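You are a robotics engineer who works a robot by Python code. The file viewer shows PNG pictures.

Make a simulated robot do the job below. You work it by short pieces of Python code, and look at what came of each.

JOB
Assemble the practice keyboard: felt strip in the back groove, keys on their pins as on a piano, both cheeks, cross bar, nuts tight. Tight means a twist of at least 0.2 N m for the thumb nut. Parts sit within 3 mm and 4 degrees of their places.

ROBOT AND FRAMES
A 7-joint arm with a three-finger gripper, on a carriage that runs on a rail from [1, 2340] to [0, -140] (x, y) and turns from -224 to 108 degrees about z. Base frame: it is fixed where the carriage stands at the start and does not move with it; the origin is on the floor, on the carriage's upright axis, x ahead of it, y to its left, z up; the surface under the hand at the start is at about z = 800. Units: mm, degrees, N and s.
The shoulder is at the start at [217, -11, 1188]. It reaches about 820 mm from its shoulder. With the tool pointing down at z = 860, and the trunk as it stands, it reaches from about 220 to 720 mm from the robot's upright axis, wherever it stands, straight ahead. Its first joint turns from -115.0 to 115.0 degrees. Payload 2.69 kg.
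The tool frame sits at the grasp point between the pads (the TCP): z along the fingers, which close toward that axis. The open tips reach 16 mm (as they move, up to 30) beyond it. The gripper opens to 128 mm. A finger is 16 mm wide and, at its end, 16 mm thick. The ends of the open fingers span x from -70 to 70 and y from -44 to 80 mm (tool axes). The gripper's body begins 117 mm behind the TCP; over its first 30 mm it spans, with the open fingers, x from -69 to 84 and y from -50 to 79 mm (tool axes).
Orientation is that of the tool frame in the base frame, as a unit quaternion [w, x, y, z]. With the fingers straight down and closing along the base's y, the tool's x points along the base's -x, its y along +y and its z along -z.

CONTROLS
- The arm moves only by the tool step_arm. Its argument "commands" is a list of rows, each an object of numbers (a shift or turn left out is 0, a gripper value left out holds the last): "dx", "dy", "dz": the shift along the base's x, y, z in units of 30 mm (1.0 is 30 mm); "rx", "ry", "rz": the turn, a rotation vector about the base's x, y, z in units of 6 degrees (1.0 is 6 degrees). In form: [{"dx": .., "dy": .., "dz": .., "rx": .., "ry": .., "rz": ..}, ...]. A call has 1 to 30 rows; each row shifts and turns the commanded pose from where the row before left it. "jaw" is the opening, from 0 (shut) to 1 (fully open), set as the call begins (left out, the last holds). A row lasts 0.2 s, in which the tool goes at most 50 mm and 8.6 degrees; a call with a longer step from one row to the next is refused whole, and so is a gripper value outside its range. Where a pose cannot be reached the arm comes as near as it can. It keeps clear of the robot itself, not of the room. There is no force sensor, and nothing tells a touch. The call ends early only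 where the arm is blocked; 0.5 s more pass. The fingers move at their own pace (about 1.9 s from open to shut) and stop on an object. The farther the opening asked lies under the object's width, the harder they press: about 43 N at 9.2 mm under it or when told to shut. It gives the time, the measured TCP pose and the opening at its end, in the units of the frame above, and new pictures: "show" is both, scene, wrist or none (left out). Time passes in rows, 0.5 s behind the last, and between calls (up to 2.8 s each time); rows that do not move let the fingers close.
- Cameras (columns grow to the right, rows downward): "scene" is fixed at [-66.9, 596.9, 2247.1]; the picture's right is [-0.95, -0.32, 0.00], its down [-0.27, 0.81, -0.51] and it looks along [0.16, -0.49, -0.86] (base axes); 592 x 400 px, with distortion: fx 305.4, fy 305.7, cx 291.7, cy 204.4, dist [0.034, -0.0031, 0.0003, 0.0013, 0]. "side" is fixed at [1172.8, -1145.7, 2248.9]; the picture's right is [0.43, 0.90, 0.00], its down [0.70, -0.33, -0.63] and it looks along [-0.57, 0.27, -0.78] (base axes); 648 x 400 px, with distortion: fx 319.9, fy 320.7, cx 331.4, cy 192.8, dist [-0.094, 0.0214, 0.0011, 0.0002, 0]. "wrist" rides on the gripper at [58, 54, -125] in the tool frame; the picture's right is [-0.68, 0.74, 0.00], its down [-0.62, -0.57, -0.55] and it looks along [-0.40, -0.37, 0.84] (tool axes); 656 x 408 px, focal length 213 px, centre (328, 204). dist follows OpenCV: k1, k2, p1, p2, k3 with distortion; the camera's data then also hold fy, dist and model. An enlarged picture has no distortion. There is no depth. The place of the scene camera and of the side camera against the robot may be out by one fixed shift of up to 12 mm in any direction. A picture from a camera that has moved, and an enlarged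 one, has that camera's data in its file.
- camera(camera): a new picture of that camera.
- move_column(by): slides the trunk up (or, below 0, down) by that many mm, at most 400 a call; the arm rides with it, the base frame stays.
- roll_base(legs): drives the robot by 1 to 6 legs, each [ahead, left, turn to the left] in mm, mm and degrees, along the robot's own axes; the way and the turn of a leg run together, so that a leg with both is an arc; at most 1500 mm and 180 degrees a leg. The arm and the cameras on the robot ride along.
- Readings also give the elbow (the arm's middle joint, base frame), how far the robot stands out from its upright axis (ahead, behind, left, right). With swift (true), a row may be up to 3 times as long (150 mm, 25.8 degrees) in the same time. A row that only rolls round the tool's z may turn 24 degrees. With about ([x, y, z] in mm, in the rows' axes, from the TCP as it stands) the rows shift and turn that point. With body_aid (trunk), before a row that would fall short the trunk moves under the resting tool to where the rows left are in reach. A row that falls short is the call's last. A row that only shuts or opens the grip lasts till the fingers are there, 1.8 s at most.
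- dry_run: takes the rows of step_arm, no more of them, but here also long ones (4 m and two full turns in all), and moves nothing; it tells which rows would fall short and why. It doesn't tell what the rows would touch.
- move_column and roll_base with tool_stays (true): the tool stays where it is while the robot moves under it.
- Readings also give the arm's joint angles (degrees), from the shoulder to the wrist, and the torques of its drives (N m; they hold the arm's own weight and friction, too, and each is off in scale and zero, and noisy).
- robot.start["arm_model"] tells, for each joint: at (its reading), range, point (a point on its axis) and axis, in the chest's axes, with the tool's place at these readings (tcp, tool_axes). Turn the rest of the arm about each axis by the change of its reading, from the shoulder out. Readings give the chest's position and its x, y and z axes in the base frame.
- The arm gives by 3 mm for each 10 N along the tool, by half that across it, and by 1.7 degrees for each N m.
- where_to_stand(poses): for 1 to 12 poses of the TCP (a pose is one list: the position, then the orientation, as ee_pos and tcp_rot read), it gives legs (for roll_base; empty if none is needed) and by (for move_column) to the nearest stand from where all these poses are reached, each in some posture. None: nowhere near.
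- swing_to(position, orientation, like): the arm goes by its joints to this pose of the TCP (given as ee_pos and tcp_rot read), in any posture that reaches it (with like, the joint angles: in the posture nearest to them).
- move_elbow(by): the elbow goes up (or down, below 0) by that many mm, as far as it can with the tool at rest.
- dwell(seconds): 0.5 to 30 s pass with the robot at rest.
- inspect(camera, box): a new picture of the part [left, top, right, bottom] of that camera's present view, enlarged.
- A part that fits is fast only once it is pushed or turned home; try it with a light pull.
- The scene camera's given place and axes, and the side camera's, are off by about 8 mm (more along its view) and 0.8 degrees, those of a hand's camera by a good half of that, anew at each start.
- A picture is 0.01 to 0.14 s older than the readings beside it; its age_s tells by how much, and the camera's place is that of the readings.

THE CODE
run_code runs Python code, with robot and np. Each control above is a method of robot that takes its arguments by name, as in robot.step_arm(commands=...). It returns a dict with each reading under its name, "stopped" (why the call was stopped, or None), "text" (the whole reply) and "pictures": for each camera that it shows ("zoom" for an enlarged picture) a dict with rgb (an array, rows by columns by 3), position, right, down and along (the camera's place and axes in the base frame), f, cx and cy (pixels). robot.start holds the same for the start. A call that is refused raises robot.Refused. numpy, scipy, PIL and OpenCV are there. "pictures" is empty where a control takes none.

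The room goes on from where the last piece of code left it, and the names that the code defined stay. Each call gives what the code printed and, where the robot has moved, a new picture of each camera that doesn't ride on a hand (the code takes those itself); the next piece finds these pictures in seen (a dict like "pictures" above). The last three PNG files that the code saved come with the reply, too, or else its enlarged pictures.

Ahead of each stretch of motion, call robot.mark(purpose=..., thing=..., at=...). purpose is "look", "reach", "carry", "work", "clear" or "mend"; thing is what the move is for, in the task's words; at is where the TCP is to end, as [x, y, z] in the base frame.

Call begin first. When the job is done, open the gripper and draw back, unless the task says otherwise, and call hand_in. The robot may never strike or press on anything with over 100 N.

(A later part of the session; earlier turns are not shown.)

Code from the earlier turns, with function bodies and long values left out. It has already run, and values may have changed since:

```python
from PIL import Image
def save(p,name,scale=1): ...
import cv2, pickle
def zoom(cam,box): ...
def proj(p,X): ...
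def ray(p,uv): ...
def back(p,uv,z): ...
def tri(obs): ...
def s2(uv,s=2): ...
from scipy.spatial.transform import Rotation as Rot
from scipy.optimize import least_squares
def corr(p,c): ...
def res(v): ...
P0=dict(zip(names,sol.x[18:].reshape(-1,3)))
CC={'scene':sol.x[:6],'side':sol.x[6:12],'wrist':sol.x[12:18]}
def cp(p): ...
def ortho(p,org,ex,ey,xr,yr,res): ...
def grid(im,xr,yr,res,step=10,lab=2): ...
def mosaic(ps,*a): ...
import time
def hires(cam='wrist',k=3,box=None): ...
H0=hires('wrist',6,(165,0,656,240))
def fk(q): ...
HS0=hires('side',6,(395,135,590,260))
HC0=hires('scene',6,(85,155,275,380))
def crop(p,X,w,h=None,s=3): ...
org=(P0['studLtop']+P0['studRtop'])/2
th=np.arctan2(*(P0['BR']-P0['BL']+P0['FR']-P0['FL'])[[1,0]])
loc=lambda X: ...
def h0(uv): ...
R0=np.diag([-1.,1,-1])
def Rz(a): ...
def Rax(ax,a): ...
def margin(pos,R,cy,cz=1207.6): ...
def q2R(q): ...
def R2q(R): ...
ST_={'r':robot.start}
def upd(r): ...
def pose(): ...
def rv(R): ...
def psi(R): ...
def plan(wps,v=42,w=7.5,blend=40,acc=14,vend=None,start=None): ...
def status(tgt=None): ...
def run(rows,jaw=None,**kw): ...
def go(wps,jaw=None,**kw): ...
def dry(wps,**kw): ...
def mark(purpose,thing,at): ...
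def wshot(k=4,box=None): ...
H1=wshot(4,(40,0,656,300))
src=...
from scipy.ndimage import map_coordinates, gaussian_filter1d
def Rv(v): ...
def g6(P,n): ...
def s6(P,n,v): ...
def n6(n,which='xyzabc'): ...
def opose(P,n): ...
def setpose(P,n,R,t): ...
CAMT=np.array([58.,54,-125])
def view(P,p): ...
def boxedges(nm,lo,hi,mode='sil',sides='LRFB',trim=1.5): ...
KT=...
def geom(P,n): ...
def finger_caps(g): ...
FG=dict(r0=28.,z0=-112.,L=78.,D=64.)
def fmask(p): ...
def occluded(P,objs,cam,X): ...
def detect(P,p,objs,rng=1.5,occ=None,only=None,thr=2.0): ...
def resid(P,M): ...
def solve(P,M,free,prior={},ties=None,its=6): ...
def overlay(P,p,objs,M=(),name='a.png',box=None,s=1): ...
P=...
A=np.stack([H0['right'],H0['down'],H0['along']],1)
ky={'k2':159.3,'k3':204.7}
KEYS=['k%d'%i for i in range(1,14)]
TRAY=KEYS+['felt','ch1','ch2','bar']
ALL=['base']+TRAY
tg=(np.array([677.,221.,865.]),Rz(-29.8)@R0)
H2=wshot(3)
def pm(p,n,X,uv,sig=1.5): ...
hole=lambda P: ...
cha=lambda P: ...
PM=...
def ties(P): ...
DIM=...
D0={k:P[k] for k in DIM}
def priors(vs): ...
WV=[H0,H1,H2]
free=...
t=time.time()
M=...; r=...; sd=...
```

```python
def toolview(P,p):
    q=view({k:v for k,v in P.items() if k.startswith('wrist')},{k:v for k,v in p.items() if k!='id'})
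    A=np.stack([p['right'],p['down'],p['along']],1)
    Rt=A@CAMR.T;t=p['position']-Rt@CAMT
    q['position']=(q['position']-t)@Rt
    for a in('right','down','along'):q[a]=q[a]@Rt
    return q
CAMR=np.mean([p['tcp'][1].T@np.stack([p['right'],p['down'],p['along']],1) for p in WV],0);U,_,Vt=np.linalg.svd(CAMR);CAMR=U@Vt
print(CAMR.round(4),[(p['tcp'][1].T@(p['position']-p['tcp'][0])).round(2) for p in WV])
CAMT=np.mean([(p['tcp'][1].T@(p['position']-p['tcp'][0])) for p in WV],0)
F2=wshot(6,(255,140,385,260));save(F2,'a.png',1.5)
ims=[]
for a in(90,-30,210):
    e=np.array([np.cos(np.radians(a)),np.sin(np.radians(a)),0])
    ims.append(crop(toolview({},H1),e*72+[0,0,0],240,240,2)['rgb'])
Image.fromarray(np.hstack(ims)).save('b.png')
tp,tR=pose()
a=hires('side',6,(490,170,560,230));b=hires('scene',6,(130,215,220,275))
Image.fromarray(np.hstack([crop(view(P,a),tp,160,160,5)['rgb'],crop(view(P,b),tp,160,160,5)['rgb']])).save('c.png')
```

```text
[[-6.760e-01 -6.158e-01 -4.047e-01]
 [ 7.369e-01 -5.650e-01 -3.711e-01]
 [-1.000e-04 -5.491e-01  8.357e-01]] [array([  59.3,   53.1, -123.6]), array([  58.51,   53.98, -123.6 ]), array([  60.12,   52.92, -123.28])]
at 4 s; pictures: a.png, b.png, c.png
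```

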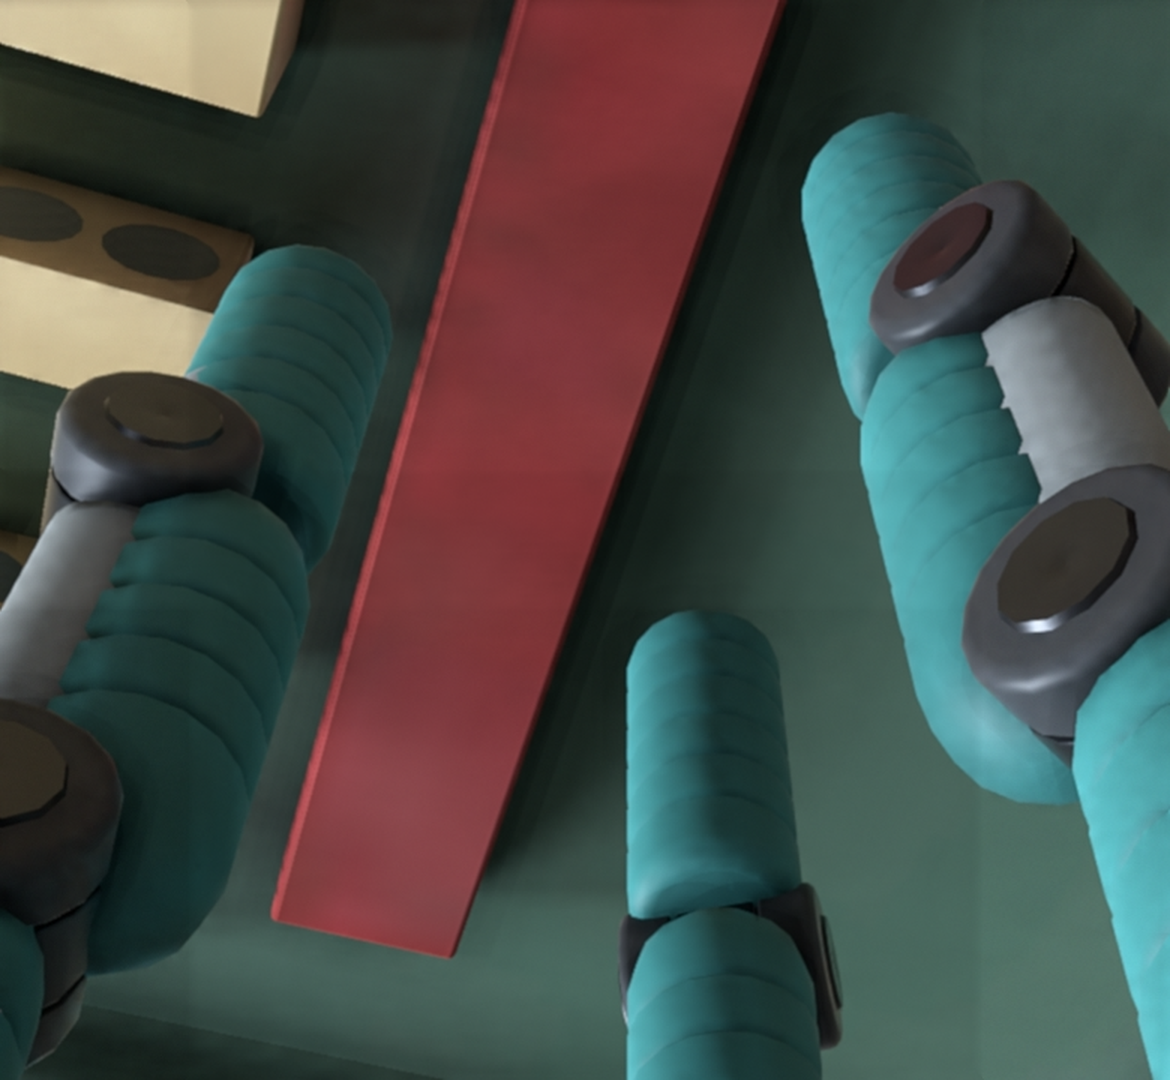

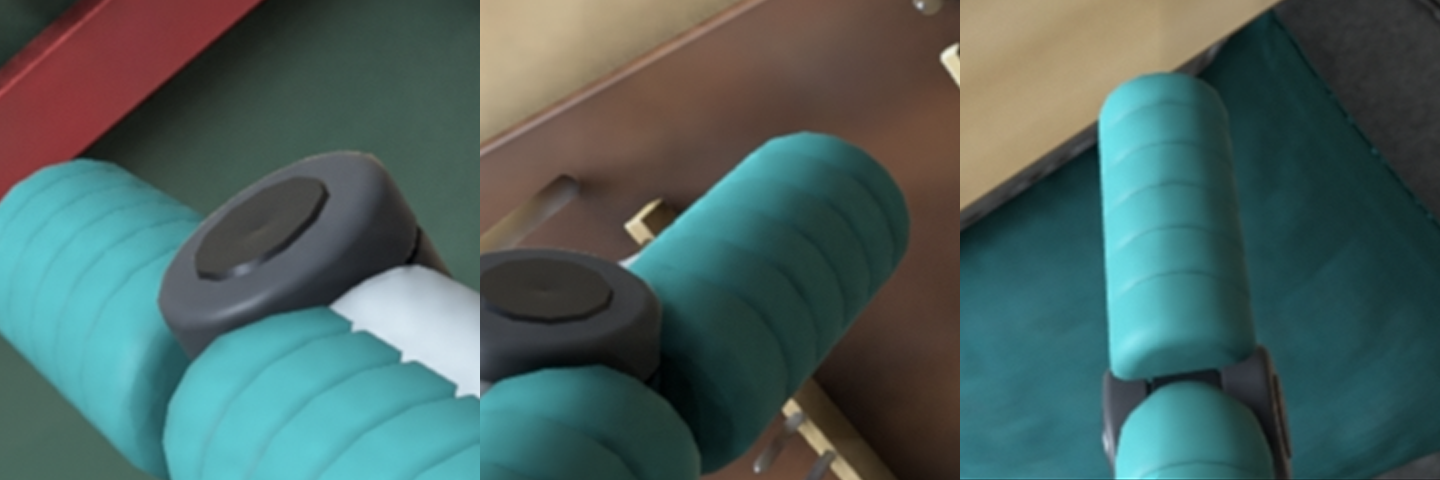

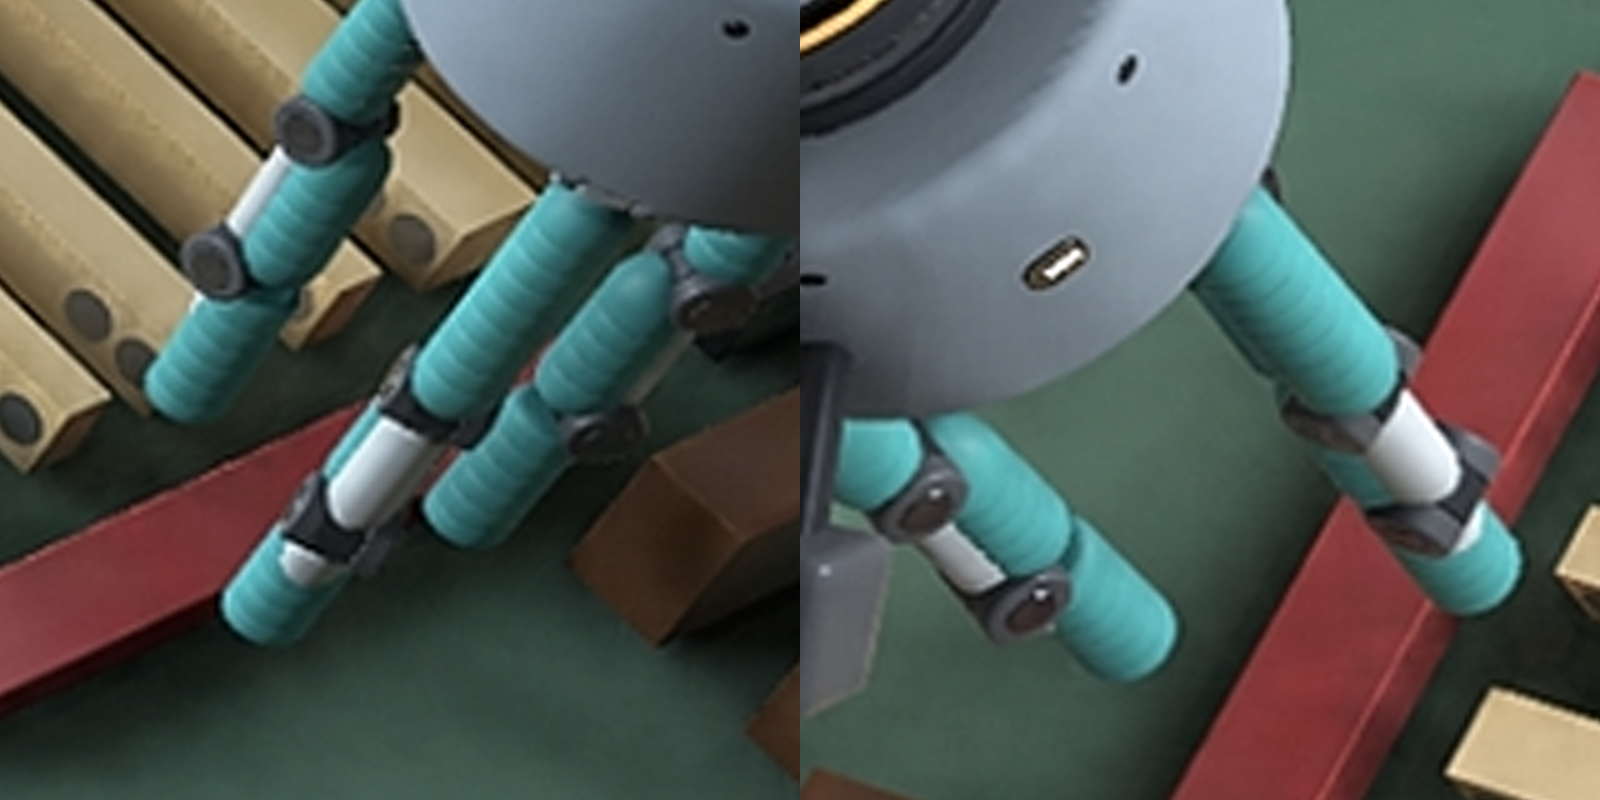

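```python
FP=[]
for a,l in {-30:[(190,372),(210,320),(232,280),(262,254),(300,244),(340,253),(372,278),(390,315),(388,355),(365,440),(340,515)],
 90:[(858,410),(835,335),(812,245),(802,195),(815,160),(850,125),(892,112),(935,122),(962,148),(978,178)],
 210:[(628,880),(627,780),(627,675),(640,638),(665,617),(700,610),(740,616),(765,637),(778,668),(788,770),(799,870)]}.items():
    for uv in l: uv=s2(uv,1.5);FP.append((1,a,np.array([(uv[0]-F2['cx'])/F2['f'],(uv[1]-F2['cy'])/F2['f'],1])))
_CT=CAMT.copy()
for i,(a,l) in enumerate({90:[(200,210),(160,186),(120,166),(78,158),(40,170),(10,192),(15,355),(70,408),(130,455)],
 -30:[(645,245),(700,197),(760,150),(805,131),(850,143),(885,168),(908,212),(900,262),(860,312),(800,385)],
 210:[(1110,350),(1105,250),(1099,130),(1110,95),(1135,77),(1170,71),(1205,80),(1222,105),(1240,230),(1254,335)]}.items()):
    e=np.array([np.cos(np.radians(a)),np.sin(np.radians(a)),0]);q=crop(toolview({},H1),e*72+[0,0,0],240,240,2)
    for uv in l: FP.append((0,a,np.array([(uv[0]-480*i-q['cx'])/q['f'],(uv[1]-q['cy'])/q['f'],1])))
def fdist(c,d,a,r,zt,tilt,Rf,rho):
    e=np.array([np.cos(np.radians(a)),np.sin(np.radians(a)),0]);ax=np.array([0,0,1.])*np.cos(tilt)+e*np.sin(tilt);tip=e*r+[0,0,zt]
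    d=d/np.linalg.norm(d);t0=(tip-c)@d
    X=c+d*(t0+np.linspace(-60,15,751))[:,None]-tip;z=X@ax;rr=np.linalg.norm(X-z[:,None]*ax,axis=1)
    dr=rr-(Rf-rho);dz=z+rho
    return (np.hypot(np.maximum(dr,0),np.maximum(dz,0))+np.minimum(np.maximum(dr,dz),0)).min()-rho
def fres(v):
    c=CAMT+CAMR@v[:3];A=CAMR@Rv(v[3:6]);Rf,rho=v[6:8]
    r=[fdist(c,A@d,a,v[8+3*k],v[9+3*k],np.radians(v[10+3*k]),Rf,rho)/0.15 for k,a,d in FP]
    return np.r_[r,(v[3:6]-g6(P,'wrist')[3:])/0.12,(v[9]-16)/0.4,(v[8]-72.05)/0.5,(v[11]-31.85)/0.5]
so=least_squares(fres,np.r_[0,0,0,g6(P,'wrist')[3:],8,5,72,16,0,31.85,28,0],diff_step=1e-3,x_scale=1.0)
print(so.x.round(2),np.sqrt(np.mean(so.fun**2)),so.fun[-6:].round(1));print(np.sqrt(np.diag(np.linalg.inv(so.jac.T@so.jac))).round(2));print('cam in tool',CAMT+CAMR@so.x[:3])
```

```text
[  2.08   0.24 -13.98   0.29   0.24   0.59   7.92   2.45  71.94  16.
  -1.56  31.64  29.92  -1.8 ] 0.9747966396124619 [-0.1  0.6  1.3 -0.  -0.2 -0.4]
[0.26 0.64 1.32 0.1  0.08 0.04 0.06 1.   0.46 0.4  0.27 0.21 0.45 0.21]
cam in tool [  63.40992768   59.92275441 -135.30412411]
at 4 s; pictures: none, as the robot has not moved
```

```python
FW=so.x[:6].copy();FCOV=np.linalg.inv(so.jac.T@so.jac)
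# world offset so that the fit starts near its end
dW=CAMR@(FW[:3]-g6(P,'wrist')[:3]);dw=R0@dW;print(dw)
for n in ALL+['scene','side']:
    for s,d in zip('xyz',dw):P[n+'.'+s]+=d
P['tz']+=dw[2];s6(P,'wrist',FW)
def priors(vs):
    pr={k:(D0[k],1.5) for k in DIM}
    for k in('Lw','Ls'):pr[k]=(D0[k],0.01)
    for c,s,a in(('scene',15,0.5),('side',15,0.5)):
        for i,k in enumerate(n6(c)):pr[k]=(0,s if i<3 else a)
    for k,m,s in zip(n6('wrist'),FW,(0.3,0.3,0.4,0.2,0.2,0.15)):pr[k]=(m,s)
    for v in vs:
        for i,k in enumerate(n6(v['id'])):pr[k]=(0,0.5 if i<3 else 0.08)
    return pr
r,sd=solve(P,M+PM,free,priors(WV),ties,8);print(len(M),np.median(abs(r)),np.mean(abs(r)>3))
print({k:round(P[k],2) for k in DIM+['tz']})
np.set_printoptions(suppress=True,linewidth=160)
for n in['scene','side','wrist','v0','v1','v2','base','felt','k3','k4']:print(n,g6(P,n).round(2))
def truepose(P,p):
    """TCP pose that goes with the fitted view"""
    q=view(P,p);A=np.stack([q['right'],q['down'],q['along']],1);w=g6(P,'wrist')
    Rt=A@(CAMR@Rv(w[3:])).T;return q['position']-Rt@(CAMT+CAMR@w[:3]),Rt
def drawf(q,tp,tR,g,zt):
    im=q['rgb'].copy()
    for a in(90,-30,210):
        e=np.array([np.cos(np.radians(a)),np.sin(np.radians(a)),0])*(g/2+7.8)
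        an=np.linspace(0,2*np.pi,40);X=tp+(e+np.stack([7.5*np.cos(an),7.5*np.sin(an),0*an+zt-1],1))@tR.T
        cv2.polylines(im,[(proj(q,X)*16).astype(np.int32)],True,(255,255,0),1,cv2.LINE_AA,4)
    return im
tp,tR=truepose(P,H2);print(tp,pose()[0])
a=hires('side',6,(490,170,560,230));b=hires('scene',6,(130,215,220,275))
Image.fromarray(np.hstack([drawf(crop(view(P,x),tp,160,160,5),tp,tR,47.7,29.9) for x in(a,b)])).save('c.png')
```

```text
[ 3.16048819  0.14367472 10.27580611]
407 0.3706674905401272 0.04363207547169811
{'bw': 125.31, 'bl': 169.51, 'gw': 94.48, 'g0': -152.75, 'g1': -74.51, 'gh': 4.24, 'rw': 94.49, 'pv': 18.57, 'rt': 2.43, 'rh': 15.13, 'r1': 113.29, 'r2': 143.4, 'qt': 2.02, 'qh': 7.08, 'wA': 12.53, 'wb': 12.57, 'wC': 12.5, 'wD': 15.86, 'wT': 22.55, 'wE': 11.91, 'wG': 12.43, 'Hk': 19.9, 'Hw': 19.79, 'Lr': 140.48, 'Lw': 28.3, 'Lb': 128.83, 'Ls': 130.8, 'Lf': 180.57, 'hx': 2.28, 'hy': 3.26, 'hw': 22.39, 'hcA': -1.67, 'hcC': 5.12, 'hcD': 0.3, 'hcT': -0.01, 'hcE': -5.23, 'hcG': 1.67, 'fl': 93.6, 'fw': 11.67, 'fh': 12.53, 'cw': 12.1, 'cl0': 163.78, 'cl1': 163.39, 'chh': 36.81, 'al': 119.71, 'aw': 8.85, 'ah': 22.07, 'dv': 120.81, 'tz': 807.14}
scene [  0.51  -7.88 -10.22   0.45  -0.15  -0.35]
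side [-0.98 -7.02  0.68  0.25 -0.08 -0.12]
wrist [  2.03   0.06 -14.19   0.31   0.12   0.53]
v0 [ 0.21 -0.07  0.18 -0.   -0.03 -0.01]
v1 [-1.   -0.79 -0.73  0.01  0.06 -0.03]
v2 [ 0.79  0.88  0.56 -0.06 -0.01  0.05]
base [ 577.37 -190.54  813.01    0.      0.    -17.35]
felt [666.77 225.46 807.14   0.     0.    90.06]
k3 [494.18 210.24 807.14   0.     0.   -89.92]
k4 [494.25 245.33 807.14   0.     0.   -89.94]
[676.07084342 222.86770778 863.93740188] [676.4 222.  863.6]
at 4 s; pictures: c.png
```

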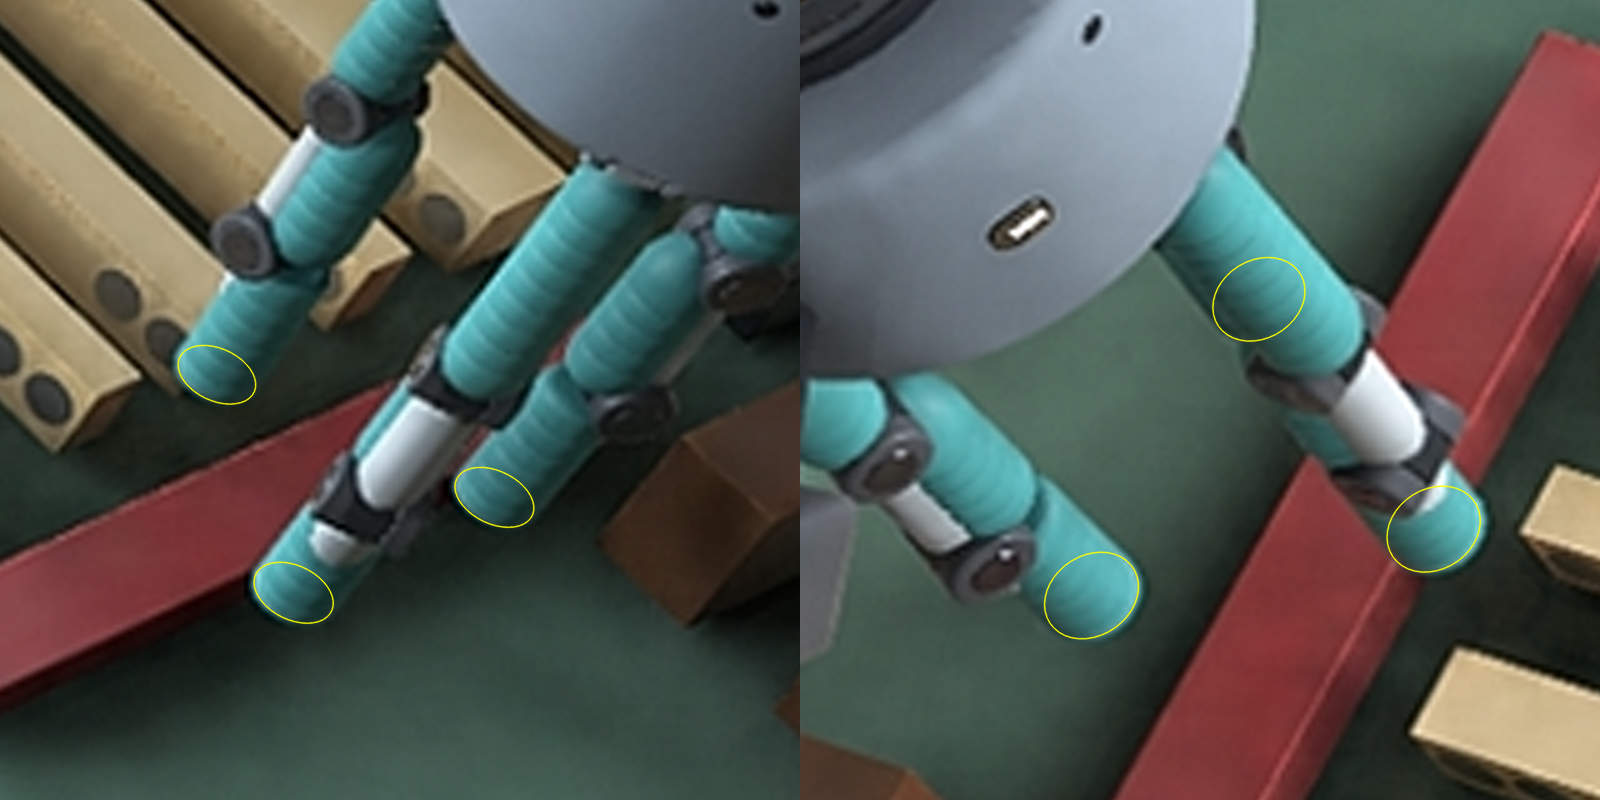

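```python
EST=list(truepose(P,H2))
def go(wps,jaw=None,quiet=False,**kw):
    rows=plan(wps,start=tuple(EST),**kw);r=run(rows,jaw)
    EST[:]=[np.array(wps[-1][0],float),wps[-1][1]]
    print(len(rows),'rows',end=' ');status(wps[-1])
    if r['stopped'] or np.linalg.norm(pose()[0]-EST[0])>4: print('!! off target');EST[:]=pose()
    return r
def grip(mm):
    r=upd(robot.step_arm(commands=[{}],jaw=float(np.clip(mm/128.1,0,1))));status(EST);return r
def dry(wps,**kw):
    rows=plan(wps,start=tuple(EST),**kw);print(len(rows),robot.dry_run(commands=rows[:30])['text'])
Rf,tf=opose(P,'felt')
gR=Rz(P['felt.c']-120)@R0;gp=tf+Rf@[1.0,-6.55,P['fh']-8.5+30];print(gp,psi(gR))
mark('reach','felt strip',gp)
go([(gp+[0,0,14],gR),(gp,gR)],v=15,acc=6,blend=8)
grip(31)
H3=wshot(3,(150,0,520,300));H3['id']='v3';overlay(P,H3,ALL,name='a.png')
```

```text
[673.31811115 226.46780057 841.16759349] -29.935871373369878
4 rows t 5.7 pos [674.9 225.8 839.8] psi -29.80 tilt [-0.0014  0.0024] grip 47.7 q [-10.3, 6.9, 70.0, 69.1, -12.2, 47.7, 20.4] tq [0.25, 1.64, -15.62, -3.9, 0.06, -0.1, 0.05] stopped None err [ 1.58 -0.67 -1.37] [0.14 0.08 0.14]
t 6.4 pos [675.  225.8 839.7] psi -29.80 tilt [ 0.0009 -0.0044] grip 36.2 q [-10.6, 7.0, 69.9, 69.4, -12.8, 47.3, 21.3] tq [0.58, 1.39, -15.31, -4.15, -0.03, 0.0, 0.02] stopped None err [ 1.68 -0.67 -1.47] [-0.25 -0.05  0.14]
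at 6 s; pictures: scene, side, a.png
```

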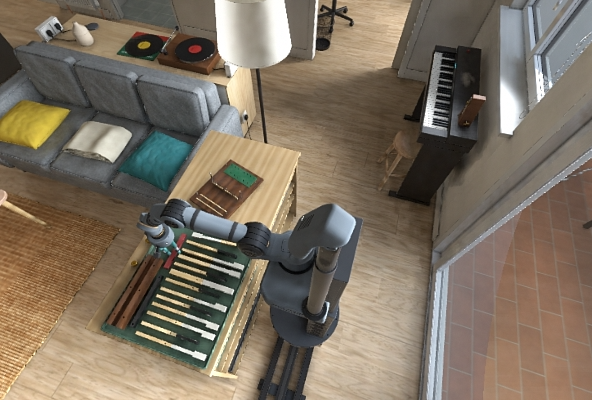

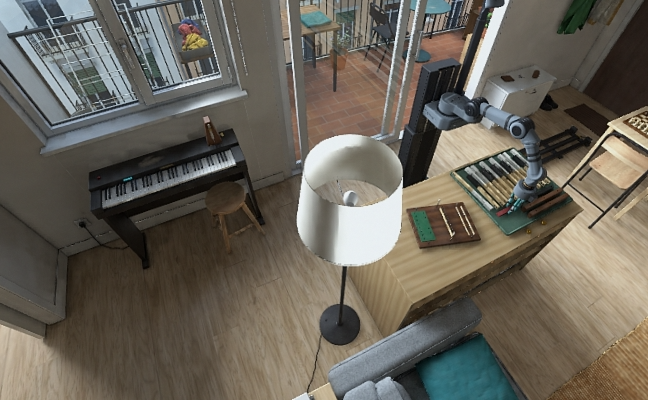

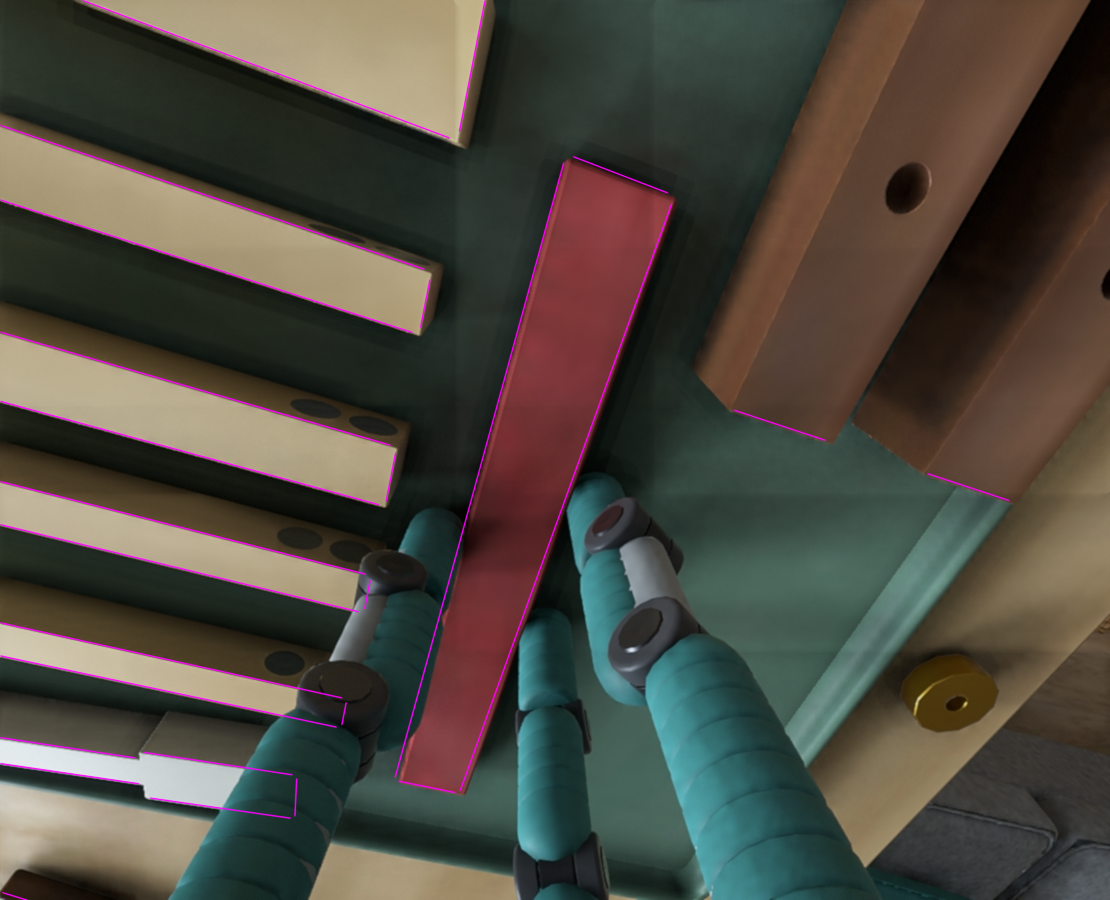

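```python
def fitview(p,objs,occ=None,rngs=(2.5,1.0),only=None,extra=[],pr={}):
    prior={k:(0,0.6 if i<3 else 0.1) for i,k in enumerate(n6(p['id']))};prior.update(pr)
    for rng in rngs:
        M=detect(P,p,objs,rng,occ=occ,only=only);r,sd=solve(P,M,n6(p['id'])+extra,prior)
    print('fit',len(M),'med %.2f out %.2f'%(np.median(abs(r)),np.mean(abs(r)>3)),g6(P,p['id']).round(2))
    return M,r,sd
f0=g6(P,'felt')
M3,r,sd=fitview(H3,TRAY,extra=n6('felt','xyc'))
tp,tR=truepose(P,H3);print(tp,rv(tR@gR.T),tp-gp,g6(P,'felt')-f0)
print(rv(truepose(P,H2)[1]@(Rz(-29.8)@R0).T))
```

```text
fit 26 med 0.25 out 0.00 [-0.35  0.31 -0.16  0.03 -0.01  0.07]
[674.95828163 226.67628454 839.78098458] [-0.27549693 -0.05502978  0.17852559] [ 1.64017048  0.20848397 -1.38660891] [ 0.77104915 -0.08216221  0.          0.          0.          0.51330988]
[0.06294782 0.14046789 0.01586031]
at 6 s; pictures: none, as the robot has not moved
```

```python
def inhand(P,n,tp,tR):
    R,t=opose(P,n);return tR.T@R,tR.T@(t-tp)
def tcp_for(h,R,t):
    tR=R@h[0].T;return t-tR@h[1],tR
def put(P,n,h,tp,tR): setpose(P,n,tR@h[0],tp+tR@h[1])
hF=inhand(P,'felt',tp,tR);EST[:]=[tp,tR]
Rb,tb=opose(P,'base');gv=(P['r1']+P['r2'])/2
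hov=tcp_for(hF,Rb,tb+Rb@[0,gv,20]);print(hov[0],psi(hov[1]))
mark('carry','felt strip',hov[0]-[0,0,15])
wps=[(tp+[0,0,65],tR),(hov[0]+[0,0,45],hov[1]),hov]
dry(wps,blend=30)
go(wps,blend=30,vend=9)
H4=wshot(4,(60,0,600,340));H4['id']='v4'
put(P,'felt',hF,*pose())
overlay(P,H4,['base','felt'],name='a.png',s=0.7)
```

```text
[614.60349539 -75.49386559 865.6459066 ] -137.687971299203
20 every row is in reach
21 rows t 11.0 pos [613.2 -77.1 866.7] psi -137.69 tilt [-0.0045  0.0004] grip 36.2 q [0.9, 30.7, 66.9, 68.5, -13.9, 52.0, 92.3] tq [0.72, 1.26, -15.6, -4.16, -0.13, 0.03, 0.03] stopped None err [-1.4  -1.61  1.05] [-0.01 -0.02 -0.01]
at 11 s; pictures: scene, side, a.png
```

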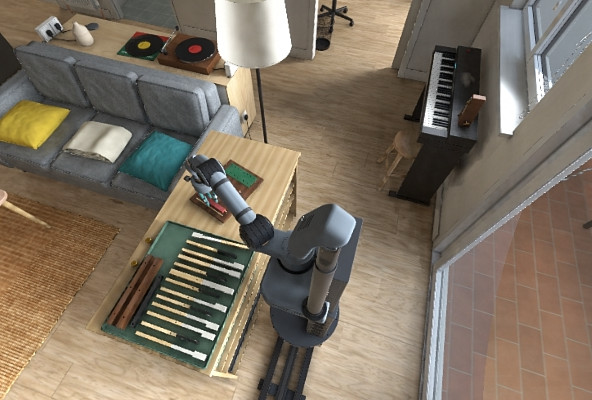

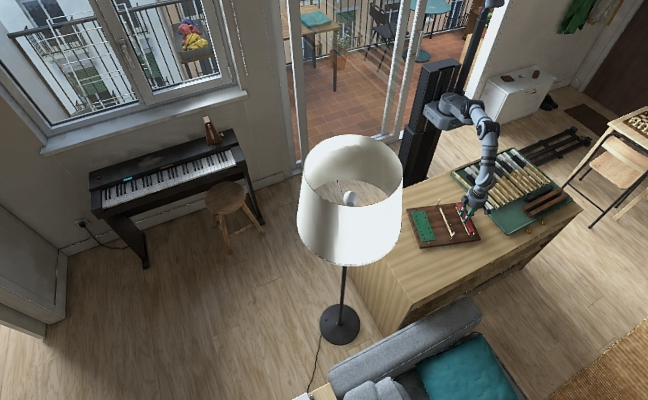

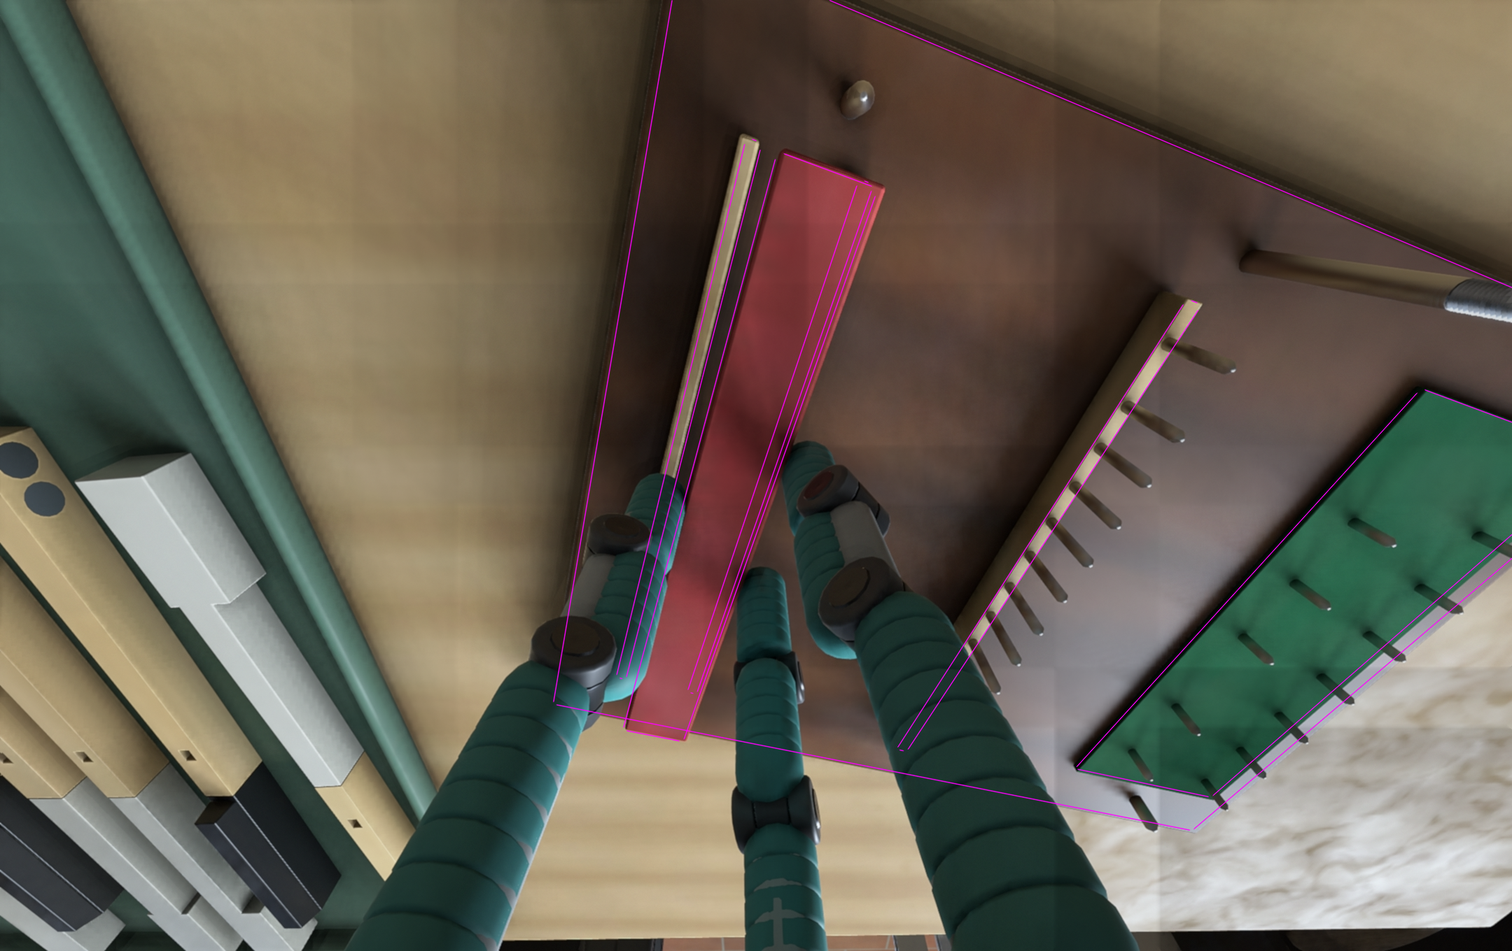

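```python
src2=r'''
NAMES13=['C','C#','D','D#','E','F','F#','G','G#','A','A#','B','C2']
def pinu(P):
    W=P['W'];b=4*W/7;d=3*W-4*b;ws=[b,b,d,b,b]+[b]*7+[W];e=np.r_[0,np.cumsum(ws)]-4*W
    return (e[1:]+e[:-1])/2+P.get('pu',0)
def pins(P):
    u=pinu(P);D={};j=0
    for i,n in enumerate(NAMES13):
        D['b'+n]=(u[i],P['pv']+P.get('dpv',0),P['rh']+1,P['rh']+20,P['pr'])
        if '#' in n: D['f'+n]=(u[i],P['fvb'],P['gh']+1,P['gh']+12,P['pr'])
        else: D['f'+n]=((j-3.5)*P['W']+P.get('pu',0),P['fvw'],P['gh']+1,P['gh']+12,P['pr']);j+=1
    for s,nm in((-1,'L'),(1,'R')):
        D['s'+nm]=(s*P['su'],P['sv'],2,56,P['sr'])
        D['dF'+nm]=(s*P['su'],P['sv']-P['dv'],1,11,P['sr']);D['dB'+nm]=(s*P['su'],P['sv']+P['dv'],1,11,P['sr'])
    return D
def detpins(P,p,occ,rng=1.0,only=None):
    q=view(P,p);im=p['rgb'];h,w=im.shape[:2];R,t=opose(P,'base');M=[];fm=fmask(p)
    for en,(u,v,z0,z1,rad) in pins(P).items():
        if only and not only(en):continue
        X=(np.array([[u,v,z] for z in np.linspace(z0+2,z1,12)]))@R.T+t;dep=(X-q['position'])@q['along']
        if dep.min()<40:continue
        d=X-q['position'];lat=np.cross(d.mean(0),R[:,2]);lat/=np.linalg.norm(lat)
        if np.hypot(*d.mean(0)[:2])/np.linalg.norm(d.mean(0))*(z1-z0)<2.5*rad:continue
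        uv=proj(q,X);ok=(uv[:,0]>25)&(uv[:,0]<w-25)&(uv[:,1]>25)&(uv[:,1]<h-25)
        for s_ in(-1.6,0,1.6):
            Xs=X+lat*rad*s_;ok&=~occluded(P,occ,q['position'],Xs)
            if fm is not None:
                us=proj(q,Xs);ok&=fm[(us[:,1]//4).astype(int).clip(0,fm.shape[0]-1),(us[:,0]//4).astype(int).clip(0,fm.shape[1]-1)]==0
        if ok.sum()<6:continue
        X=X[ok];mm=dep.mean()/q['f'];st=min(0.05,mm/2);s=np.arange(-rad-rng-1.5,rad+rng+1.5,st)
        G=proj(q,(X[:,None]+s[None,:,None]*lat).reshape(-1,3)).reshape(len(X),len(s),2).astype(np.float32)
        v_=cv2.remap(im,G[...,0],G[...,1],cv2.INTER_LINEAR).astype(float)
        g=np.linalg.norm(gaussian_filter1d(v_,0.7*mm/st,axis=1,order=1,mode='nearest'),axis=2).mean(0)*mm/st
        cs=np.arange(-rng,rng,0.02);sc=np.sqrt(np.interp(cs-rad,s,g)*np.interp(cs+rad,s,g));j=sc.argmax()
        if sc[j]<1.5 or j in(0,len(cs)-1):continue
        pts=proj(q,X[[1,-2]]+lat*cs[j]).mean(0);pts=np.array([pts,pts])
        M.append(dict(p=p,n='base',e=en,pin=True,pts=pts,sig=np.hypot(0.7,0.15/mm),all=proj(q,X+lat*cs[j]),lev=1,mm=mm,off=cs[j],sc=sc[j]))
    return M
def resid(P,M):
    V={};G={};r=[];PN=None
    for m in M:
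        k=id(m['p'])
        if k not in V:V[k]=view(P,m['p'])
        q=V[k];n=m['n'];kk=(n,m.get('as'))
        if kk not in G:G[kk]=(opose(P,m.get('as') or n),geom(P,n)[0])
        (R,t),E=G[kk]
        if 'X' in m:
            r+=list((proj(q,R@m['X'](P)+t)[0]-m['uv'])/m['sig']);continue
        if 'pin' in m:
            if PN is None:PN=pins(P)
            u,v,z0,z1,_=PN[m['e']];A=R@[u,v,z0]+t-q['position'];B=R@[u,v,z1]+t-q['position']
        else:
            a,b,nn,z0,z1,mode=E[m['e']];z=(z0,z1)[m['lev']]
            A=R@[*a,z]+t-q['position'];B=R@[*b,z]+t-q['position']
        c=(A[1]*B[2]-A[2]*B[1],A[2]*B[0]-A[0]*B[2],A[0]*B[1]-A[1]*B[0]);l=(q['right']@c,q['down']@c,q['along']@c);s=(l[0]**2+l[1]**2)**.5*m['sig']
        for u,v in m['pts']: r.append(((u-q['cx'])*l[0]+(v-q['cy'])*l[1]+q['f']*l[2])/s)
    return np.array(r)
'''
exec(src2)
P.update(W=23.6,pu=0,dpv=0,pr=1.85,fvb=-90.5,fvw=-138,su=108.5,sv=1.3,sr=3.1)
for k in('W','pu','dpv','fvb','fvw','su','sv'):DIM.append(k);D0[k]=P[k]
fH=g6(P,'felt')
M4,r,sd=fitview(H4,['base','k1','k2','k3','k4'],occ=ALL)
put(P,'felt',hF,*truepose(P,H4));M4=detect(P,H4,['base','k1','k2','k3','k4'],0.8,occ=ALL)+detpins(P,H4,ALL,1.2)
s6(P,'felt',f0)
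Mp=sum([detpins(P,p,['base'],1.5) for p in(H0,H1,HC0,HS0)],[])
M3s=[m for m in M3 if m['n']!='felt']
WV=[H0,H1,H2,H3,H4]
free=DIM+['tz']+n6('base','xyzc')+sum([n6(n,'xyc') for n in TRAY],[])+n6('scene')+n6('side')+n6('wrist')+sum([n6(v['id']) for v in WV],[])
MM=M+M3s+M4+Mp
r,sd=solve(P,MM,free,priors(WV),ties,8);print(len(MM),np.median(abs(r)),np.mean(abs(r)>3))
print({k:round(P[k],2) for k in DIM+['tz']})
for n in['scene','side','wrist','v0','v1','v2','v3','v4','base','felt','k3','k4']:print(n,g6(P,n).round(2))
rr=resid(P,MM).reshape(-1,2).mean(1)
print([(m['e'],round(x*m['sig']*m['mm'],2)) for m,x in zip(MM,rr) if m['p'] is H4])
print([(m['e'],round(x*m['sig']*m['mm'],2)) for m,x in zip(MM,rr) if m['p'] is H0 and m['n']=='base'])
put(P,'felt',hF,*truepose(P,H4));overlay(P,H4,['base','felt'],M4,'a.png',(800,0,2160,1250))
```

```text
fit 47 med 0.86 out 0.09 [-0.65 -0.76 -1.38  0.12 -0.03  0.07]
594 0.3021110580929449 0.03787878787878788
{'bw': 125.11, 'bl': 169.24, 'gw': 94.26, 'g0': -152.49, 'g1': -74.35, 'gh': 4.34, 'rw': 94.06, 'pv': 18.35, 'rt': 2.4, 'rh': 14.38, 'r1': 113.12, 'r2': 143.2, 'qt': 2.13, 'qh': 6.34, 'wA': 12.53, 'wb': 12.55, 'wC': 12.49, 'wD': 15.85, 'wT': 22.5, 'wE': 11.88, 'wG': 12.44, 'Hk': 19.87, 'Hw': 19.72, 'Lr': 140.31, 'Lw': 28.3, 'Lb': 128.65, 'Ls': 130.8, 'Lf': 180.35, 'hx': 2.26, 'hy': 3.25, 'hw': 22.38, 'hcA': -1.65, 'hcC': 5.08, 'hcD': 0.15, 'hcT': -0.03, 'hcE': -5.23, 'hcG': 1.67, 'fl': 93.49, 'fw': 11.66, 'fh': 12.49, 'cw': 12.08, 'cl0': 163.37, 'cl1': 163.37, 'chh': 36.75, 'al': 119.57, 'aw': 8.83, 'ah': 22.05, 'dv': 120.59, 'W': 23.56, 'pu': 0.11, 'dpv': -0.05, 'fvb': -89.94, 'fvw': -137.02, 'su': 107.77, 'sv': 1.36, 'tz': 807.63}
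scene [  1.42  -6.86 -12.15   0.39  -0.17  -0.35]
side [-1.81 -5.47 -0.7   0.25 -0.09 -0.13]
wrist [  2.24   0.19 -14.05   0.3    0.12   0.49]
v0 [ 0.52  0.06  0.52 -0.01 -0.03 -0.03]
v1 [-0.8  -0.67 -0.51 -0.02  0.06 -0.06]
v2 [ 0.87  0.73  0.79 -0.05 -0.02  0.02]
v3 [-0.3   0.16  0.14  0.03 -0.02  0.04]
v4 [-0.29 -0.27 -0.93  0.04 -0.03  0.03]
base [ 577.9  -190.26  814.13    0.      0.    -17.33]
felt [667.1  225.27 807.63   0.     0.    90.09]
k3 [494.72 210.05 807.63   0.     0.   -89.9 ]
k4 [494.81 245.1  807.63   0.     0.   -89.93]
[('outL', np.float64(0.01)), ('outR', np.float64(0.16)), ('outF', np.float64(-0.04)), ('outB', np.float64(-0.04)), ('greenL', np.float64(0.03)), ('greenR', np.float64(-0.29)), ('greenF', np.float64(0.05)), ('greenB', np.float64(0.37)), ('balR', np.float64(-0.2)), ('balF', np.float64(-0.12)), ('balB', np.float64(0.02)), ('r1R', np.float64(0.02)), ('r2R', np.float64(0.04)), ('r2F', np.float64(0.05)), ('r2B', np.float64(-0.01)), ('woodL', np.float64(-0.01)), ('woodR', np.float64(0.04)), ('holeL', np.float64(0.0)), ('holeR', np.float64(-0.21)), ('holeF', np.float64(0.06)), ('holeB', np.float64(0.17)), ('tailL', np.float64(-0.03)), ('tailR', np.float64(-0.09)), ('headL', np.float64(0.12)), ('headR', np.float64(0.01)), ('headF', np.float64(-0.02)), ('woodL', np.float64(-0.05)), ('woodR', np.float64(0.04)), ('holeL', np.float64(0.43)), ('holeR', np.float64(0.0)), ('holeF', np.float64(-0.08)), ('holeB', np.float64(-0.04)), ('blkR', np.float64(-0.05)), ('woodL', np.float64(-0.0)), ('woodR', np.float64(0.07)), ('holeL', np.float64(0.5)), ('holeR', np.float64(-0.01)), ('holeF', np.float64(-0.01)), ('holeB', np.float64(0.01)), ('tailL', np.float64(0.09)), ('tailR', np.float64(-0.14)), ('headL', np.float64(-0.0)), ('headR', np.float64(0.04)), ('woodL',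 np.float64(-0.06)), ('holeR', np.float64(0.02)), ('holeF', np.float64(0.12)), ('tailL', np.float64(-0.01)), ('headL', np.float64(-0.16)), ('fC', np.float64(-0.05)), ('fC#', np.float64(-0.02)), ('fD', np.float64(-0.08)), ('fD#', np.float64(-0.01)), ('bE', np.float64(-0.01)), ('fE', np.float64(-0.07)), ('bF', np.float64(0.0)), ('fF', np.float64(-0.06)), ('bF#', np.float64(0.04)), ('fF#', np.float64(-0.04)), ('bG', np.float64(0.02)), ('fG', np.float64(-0.03)), ('bG#', np.float64(0.05)), ('fG#', np.float64(0.0)), ('bA', np.float64(0.05)), ('fA', np.float64(-0.03)), ('bA#', np.float64(0.07)), ('fA#', np.float64(-0.02)), ('bB', np.float64(0.04)), ('bC2', np.float64(0.11)), ('dFL', np.float64(0.0)), ('sR', np.float64(-0.12))]
[('outL', np.float64(0.07)), ('outR', np.float64(-0.04)), ('outF', np.float64(0.04)), ('outB', np.float64(0.06)), ('greenL', np.float64(-0.01)), ('greenR', np.float64(0.07)), ('greenF', np.float64(-0.07)), ('greenB', np.float64(-0.03)), ('balL', np.float64(-0.39)), ('balR', np.float64(-0.12)), ('balF', np.float64(0.06)), ('balB', np.float64(-0.02)), ('r1F', np.float64(-0.04)), ('r1B', np.float64(0.23)), ('r2F', np.float64(0.05)), ('r2B', np.float64(-0.28)), ('bC', np.float64(-0.03)), ('fC', np.float64(-0.01)), ('bC#', np.float64(0.05)), ('fC#', np.float64(-0.06)), ('bD', np.float64(0.02)), ('fD', np.float64(-0.04)), ('bD#', np.float64(0.03)), ('bE', np.float64(0.02)), ('bF', np.float64(-0.0)), ('bF#', np.float64(0.02)), ('fF#', np.float64(0.14)), ('bG', np.float64(0.1)), ('bG#', np.float64(0.08)), ('fG#', np.float64(-0.06)), ('bA', np.float64(0.07)), ('fA', np.float64(-0.03)), ('bA#', np.float64(0.06)), ('fA#', np.float64(-0.08)), ('bB', np.float64(0.04)), ('fB', np.float64(-0.08)), ('bC2', np.float64(0.03)), ('fC2', np.float64(-0.07)), ('sL', np.float64(-0.15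)), ('sR', np.float64(0.0))]
at 11 s; pictures: a.png
```

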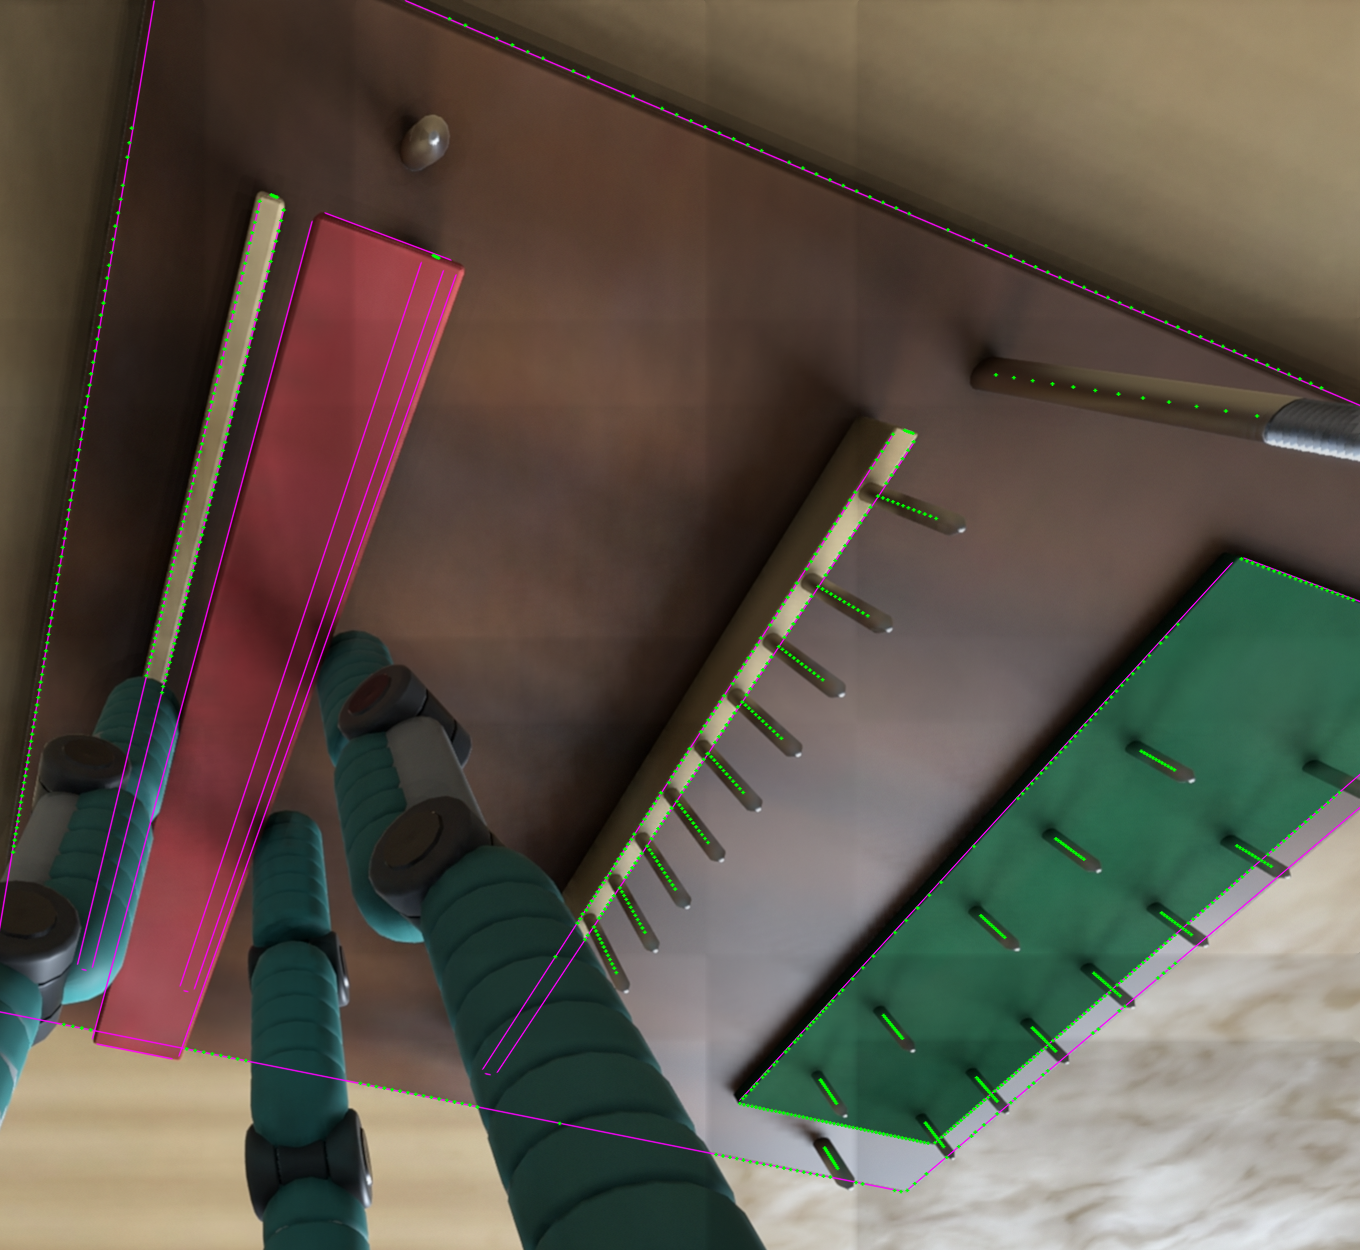

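```python
def relbase(P,n):
    Rb,tb=opose(P,'base');R,t=opose(P,n);e=Rot.from_matrix(Rb.T@R).as_euler('ZXY',degrees=True)
    return np.r_[Rb.T@(t-tb),e[1],e[2],e[0]]
def fitobj(p,n,occ,which='xyzac',sig=(3,3,1.5,1,1,2),rngs=(2,0.8),only=None):
    v=g6(P,n);pr={k:(m,s) for k,m,s in zip(n6(n),v,sig) if k[-1] in which}
    for rng in rngs:
        M=detect(P,p,[n],rng,occ=occ,only=only);r,sd=solve(P,M,n6(n,which),pr)
    print(n,'fit',len(M),'med %.2f max %.1f'%(np.median(abs(r)),abs(r).max()),'moved',(g6(P,n)-v).round(2),'sd',np.round(list(sd.values()),2))
    return M
Mf=fitobj(H4,'felt',['felt'],'xyzc');print(relbase(P,'felt').round(2))
tp,tR=truepose(P,H4);hF=inhand(P,'felt',tp,tR);print(hF[1],tp-hov[0],rv(tR@hov[1].T))
print([ (truepose(P,h)[0]).round(2) for h in WV])
EST[:]=[tp,tR]
Rb,tb=opose(P,'base');gv=(P['r1']+P['r2'])/2
t1=tcp_for(hF,Rb,tb+Rb@[0,gv,P['qh']+2.5]);print(t1[0]-tp)
go([t1],v=6,acc=4)
H5=wshot(4,(200,0,600,300));H5['id']='v5';put(P,'felt',hF,*pose())
def fitbase(p,occ,pinonly=None,rngs=(2.0,0.8),extra=[]):
    prior={k:(0,0.6 if i<3 else 0.1) for i,k in enumerate(n6(p['id']))}
    for rng in rngs:
        M=detect(P,p,['base']+extra,rng,occ=occ)+detpins(P,p,occ,min(rng,1.4),pinonly);r,sd=solve(P,M,n6(p['id']),prior)
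    print('basefit',len(M),'med %.2f out %.2f'%(np.median(abs(r)),np.mean(abs(r)>3)),g6(P,p['id']).round(2))
    return M
M5=fitbase(H5,['base','felt']);tp,tR=truepose(P,H5);print('err',tp-t1[0],rv(tR@t1[1].T))
put(P,'felt',hF,tp,tR);Mf=fitobj(H5,'felt',['felt'],'xyzc');print(relbase(P,'felt').round(2),gv)
overlay(P,H5,['base','felt'],M5+Mf,'a.png')
```

```text
felt fit 4 med 0.25 max 6.5 moved [-0.91 -0.51 -0.61  0.    0.    0.22] sd [0.05 0.06 0.11 0.05]
[ -1.16 124.28  19.22  -0.01  -0.15   0.23]
[ 4.88585157 -4.91737628 33.25431612] [-1.0107612  -2.69250917  0.96571004] [-0.04893702 -0.13929253  0.03504127]
[array([ 587.52,  -77.36, 1094.02]), array([ 587.16,   91.81, 1094.12]), array([676.15, 222.72, 864.17]), array([675.01, 226.52, 840.07]), array([613.59, -78.19, 866.61])]
[  2.31678958   3.32396709 -10.38246471]
3 rows t 11.9 pos [615.1 -73.5 857.2] psi -138.16 tilt [-0.0037 -0.0014] grip 36.2 q [0.6, 30.5, 68.5, 67.8, -13.6, 51.1, 93.6] tq [0.54, 1.45, -15.69, -4.16, -0.12, 0.0, 0.02] stopped None err [-0.81  1.36  0.97] [-0.12 -0.07 -0.28]
basefit 38 med 0.21 out 0.08 [ 0.33 -0.42  0.33  0.09  0.12  0.05]
err [-0.49110826  0.75505618 -0.23171   ] [ 0.01419678 -0.04397601 -0.31989189]
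felt fit 4 med 0.56 max 5.9 moved [0.16 0.56 0.4  0.   0.   0.31] sd [0.05 0.05 0.11 0.05]
[ -0.65 129.34   9.02   0.03  -0.04  -0.01] 128.15849644371562
at 12 s; pictures: scene, side, a.png
```

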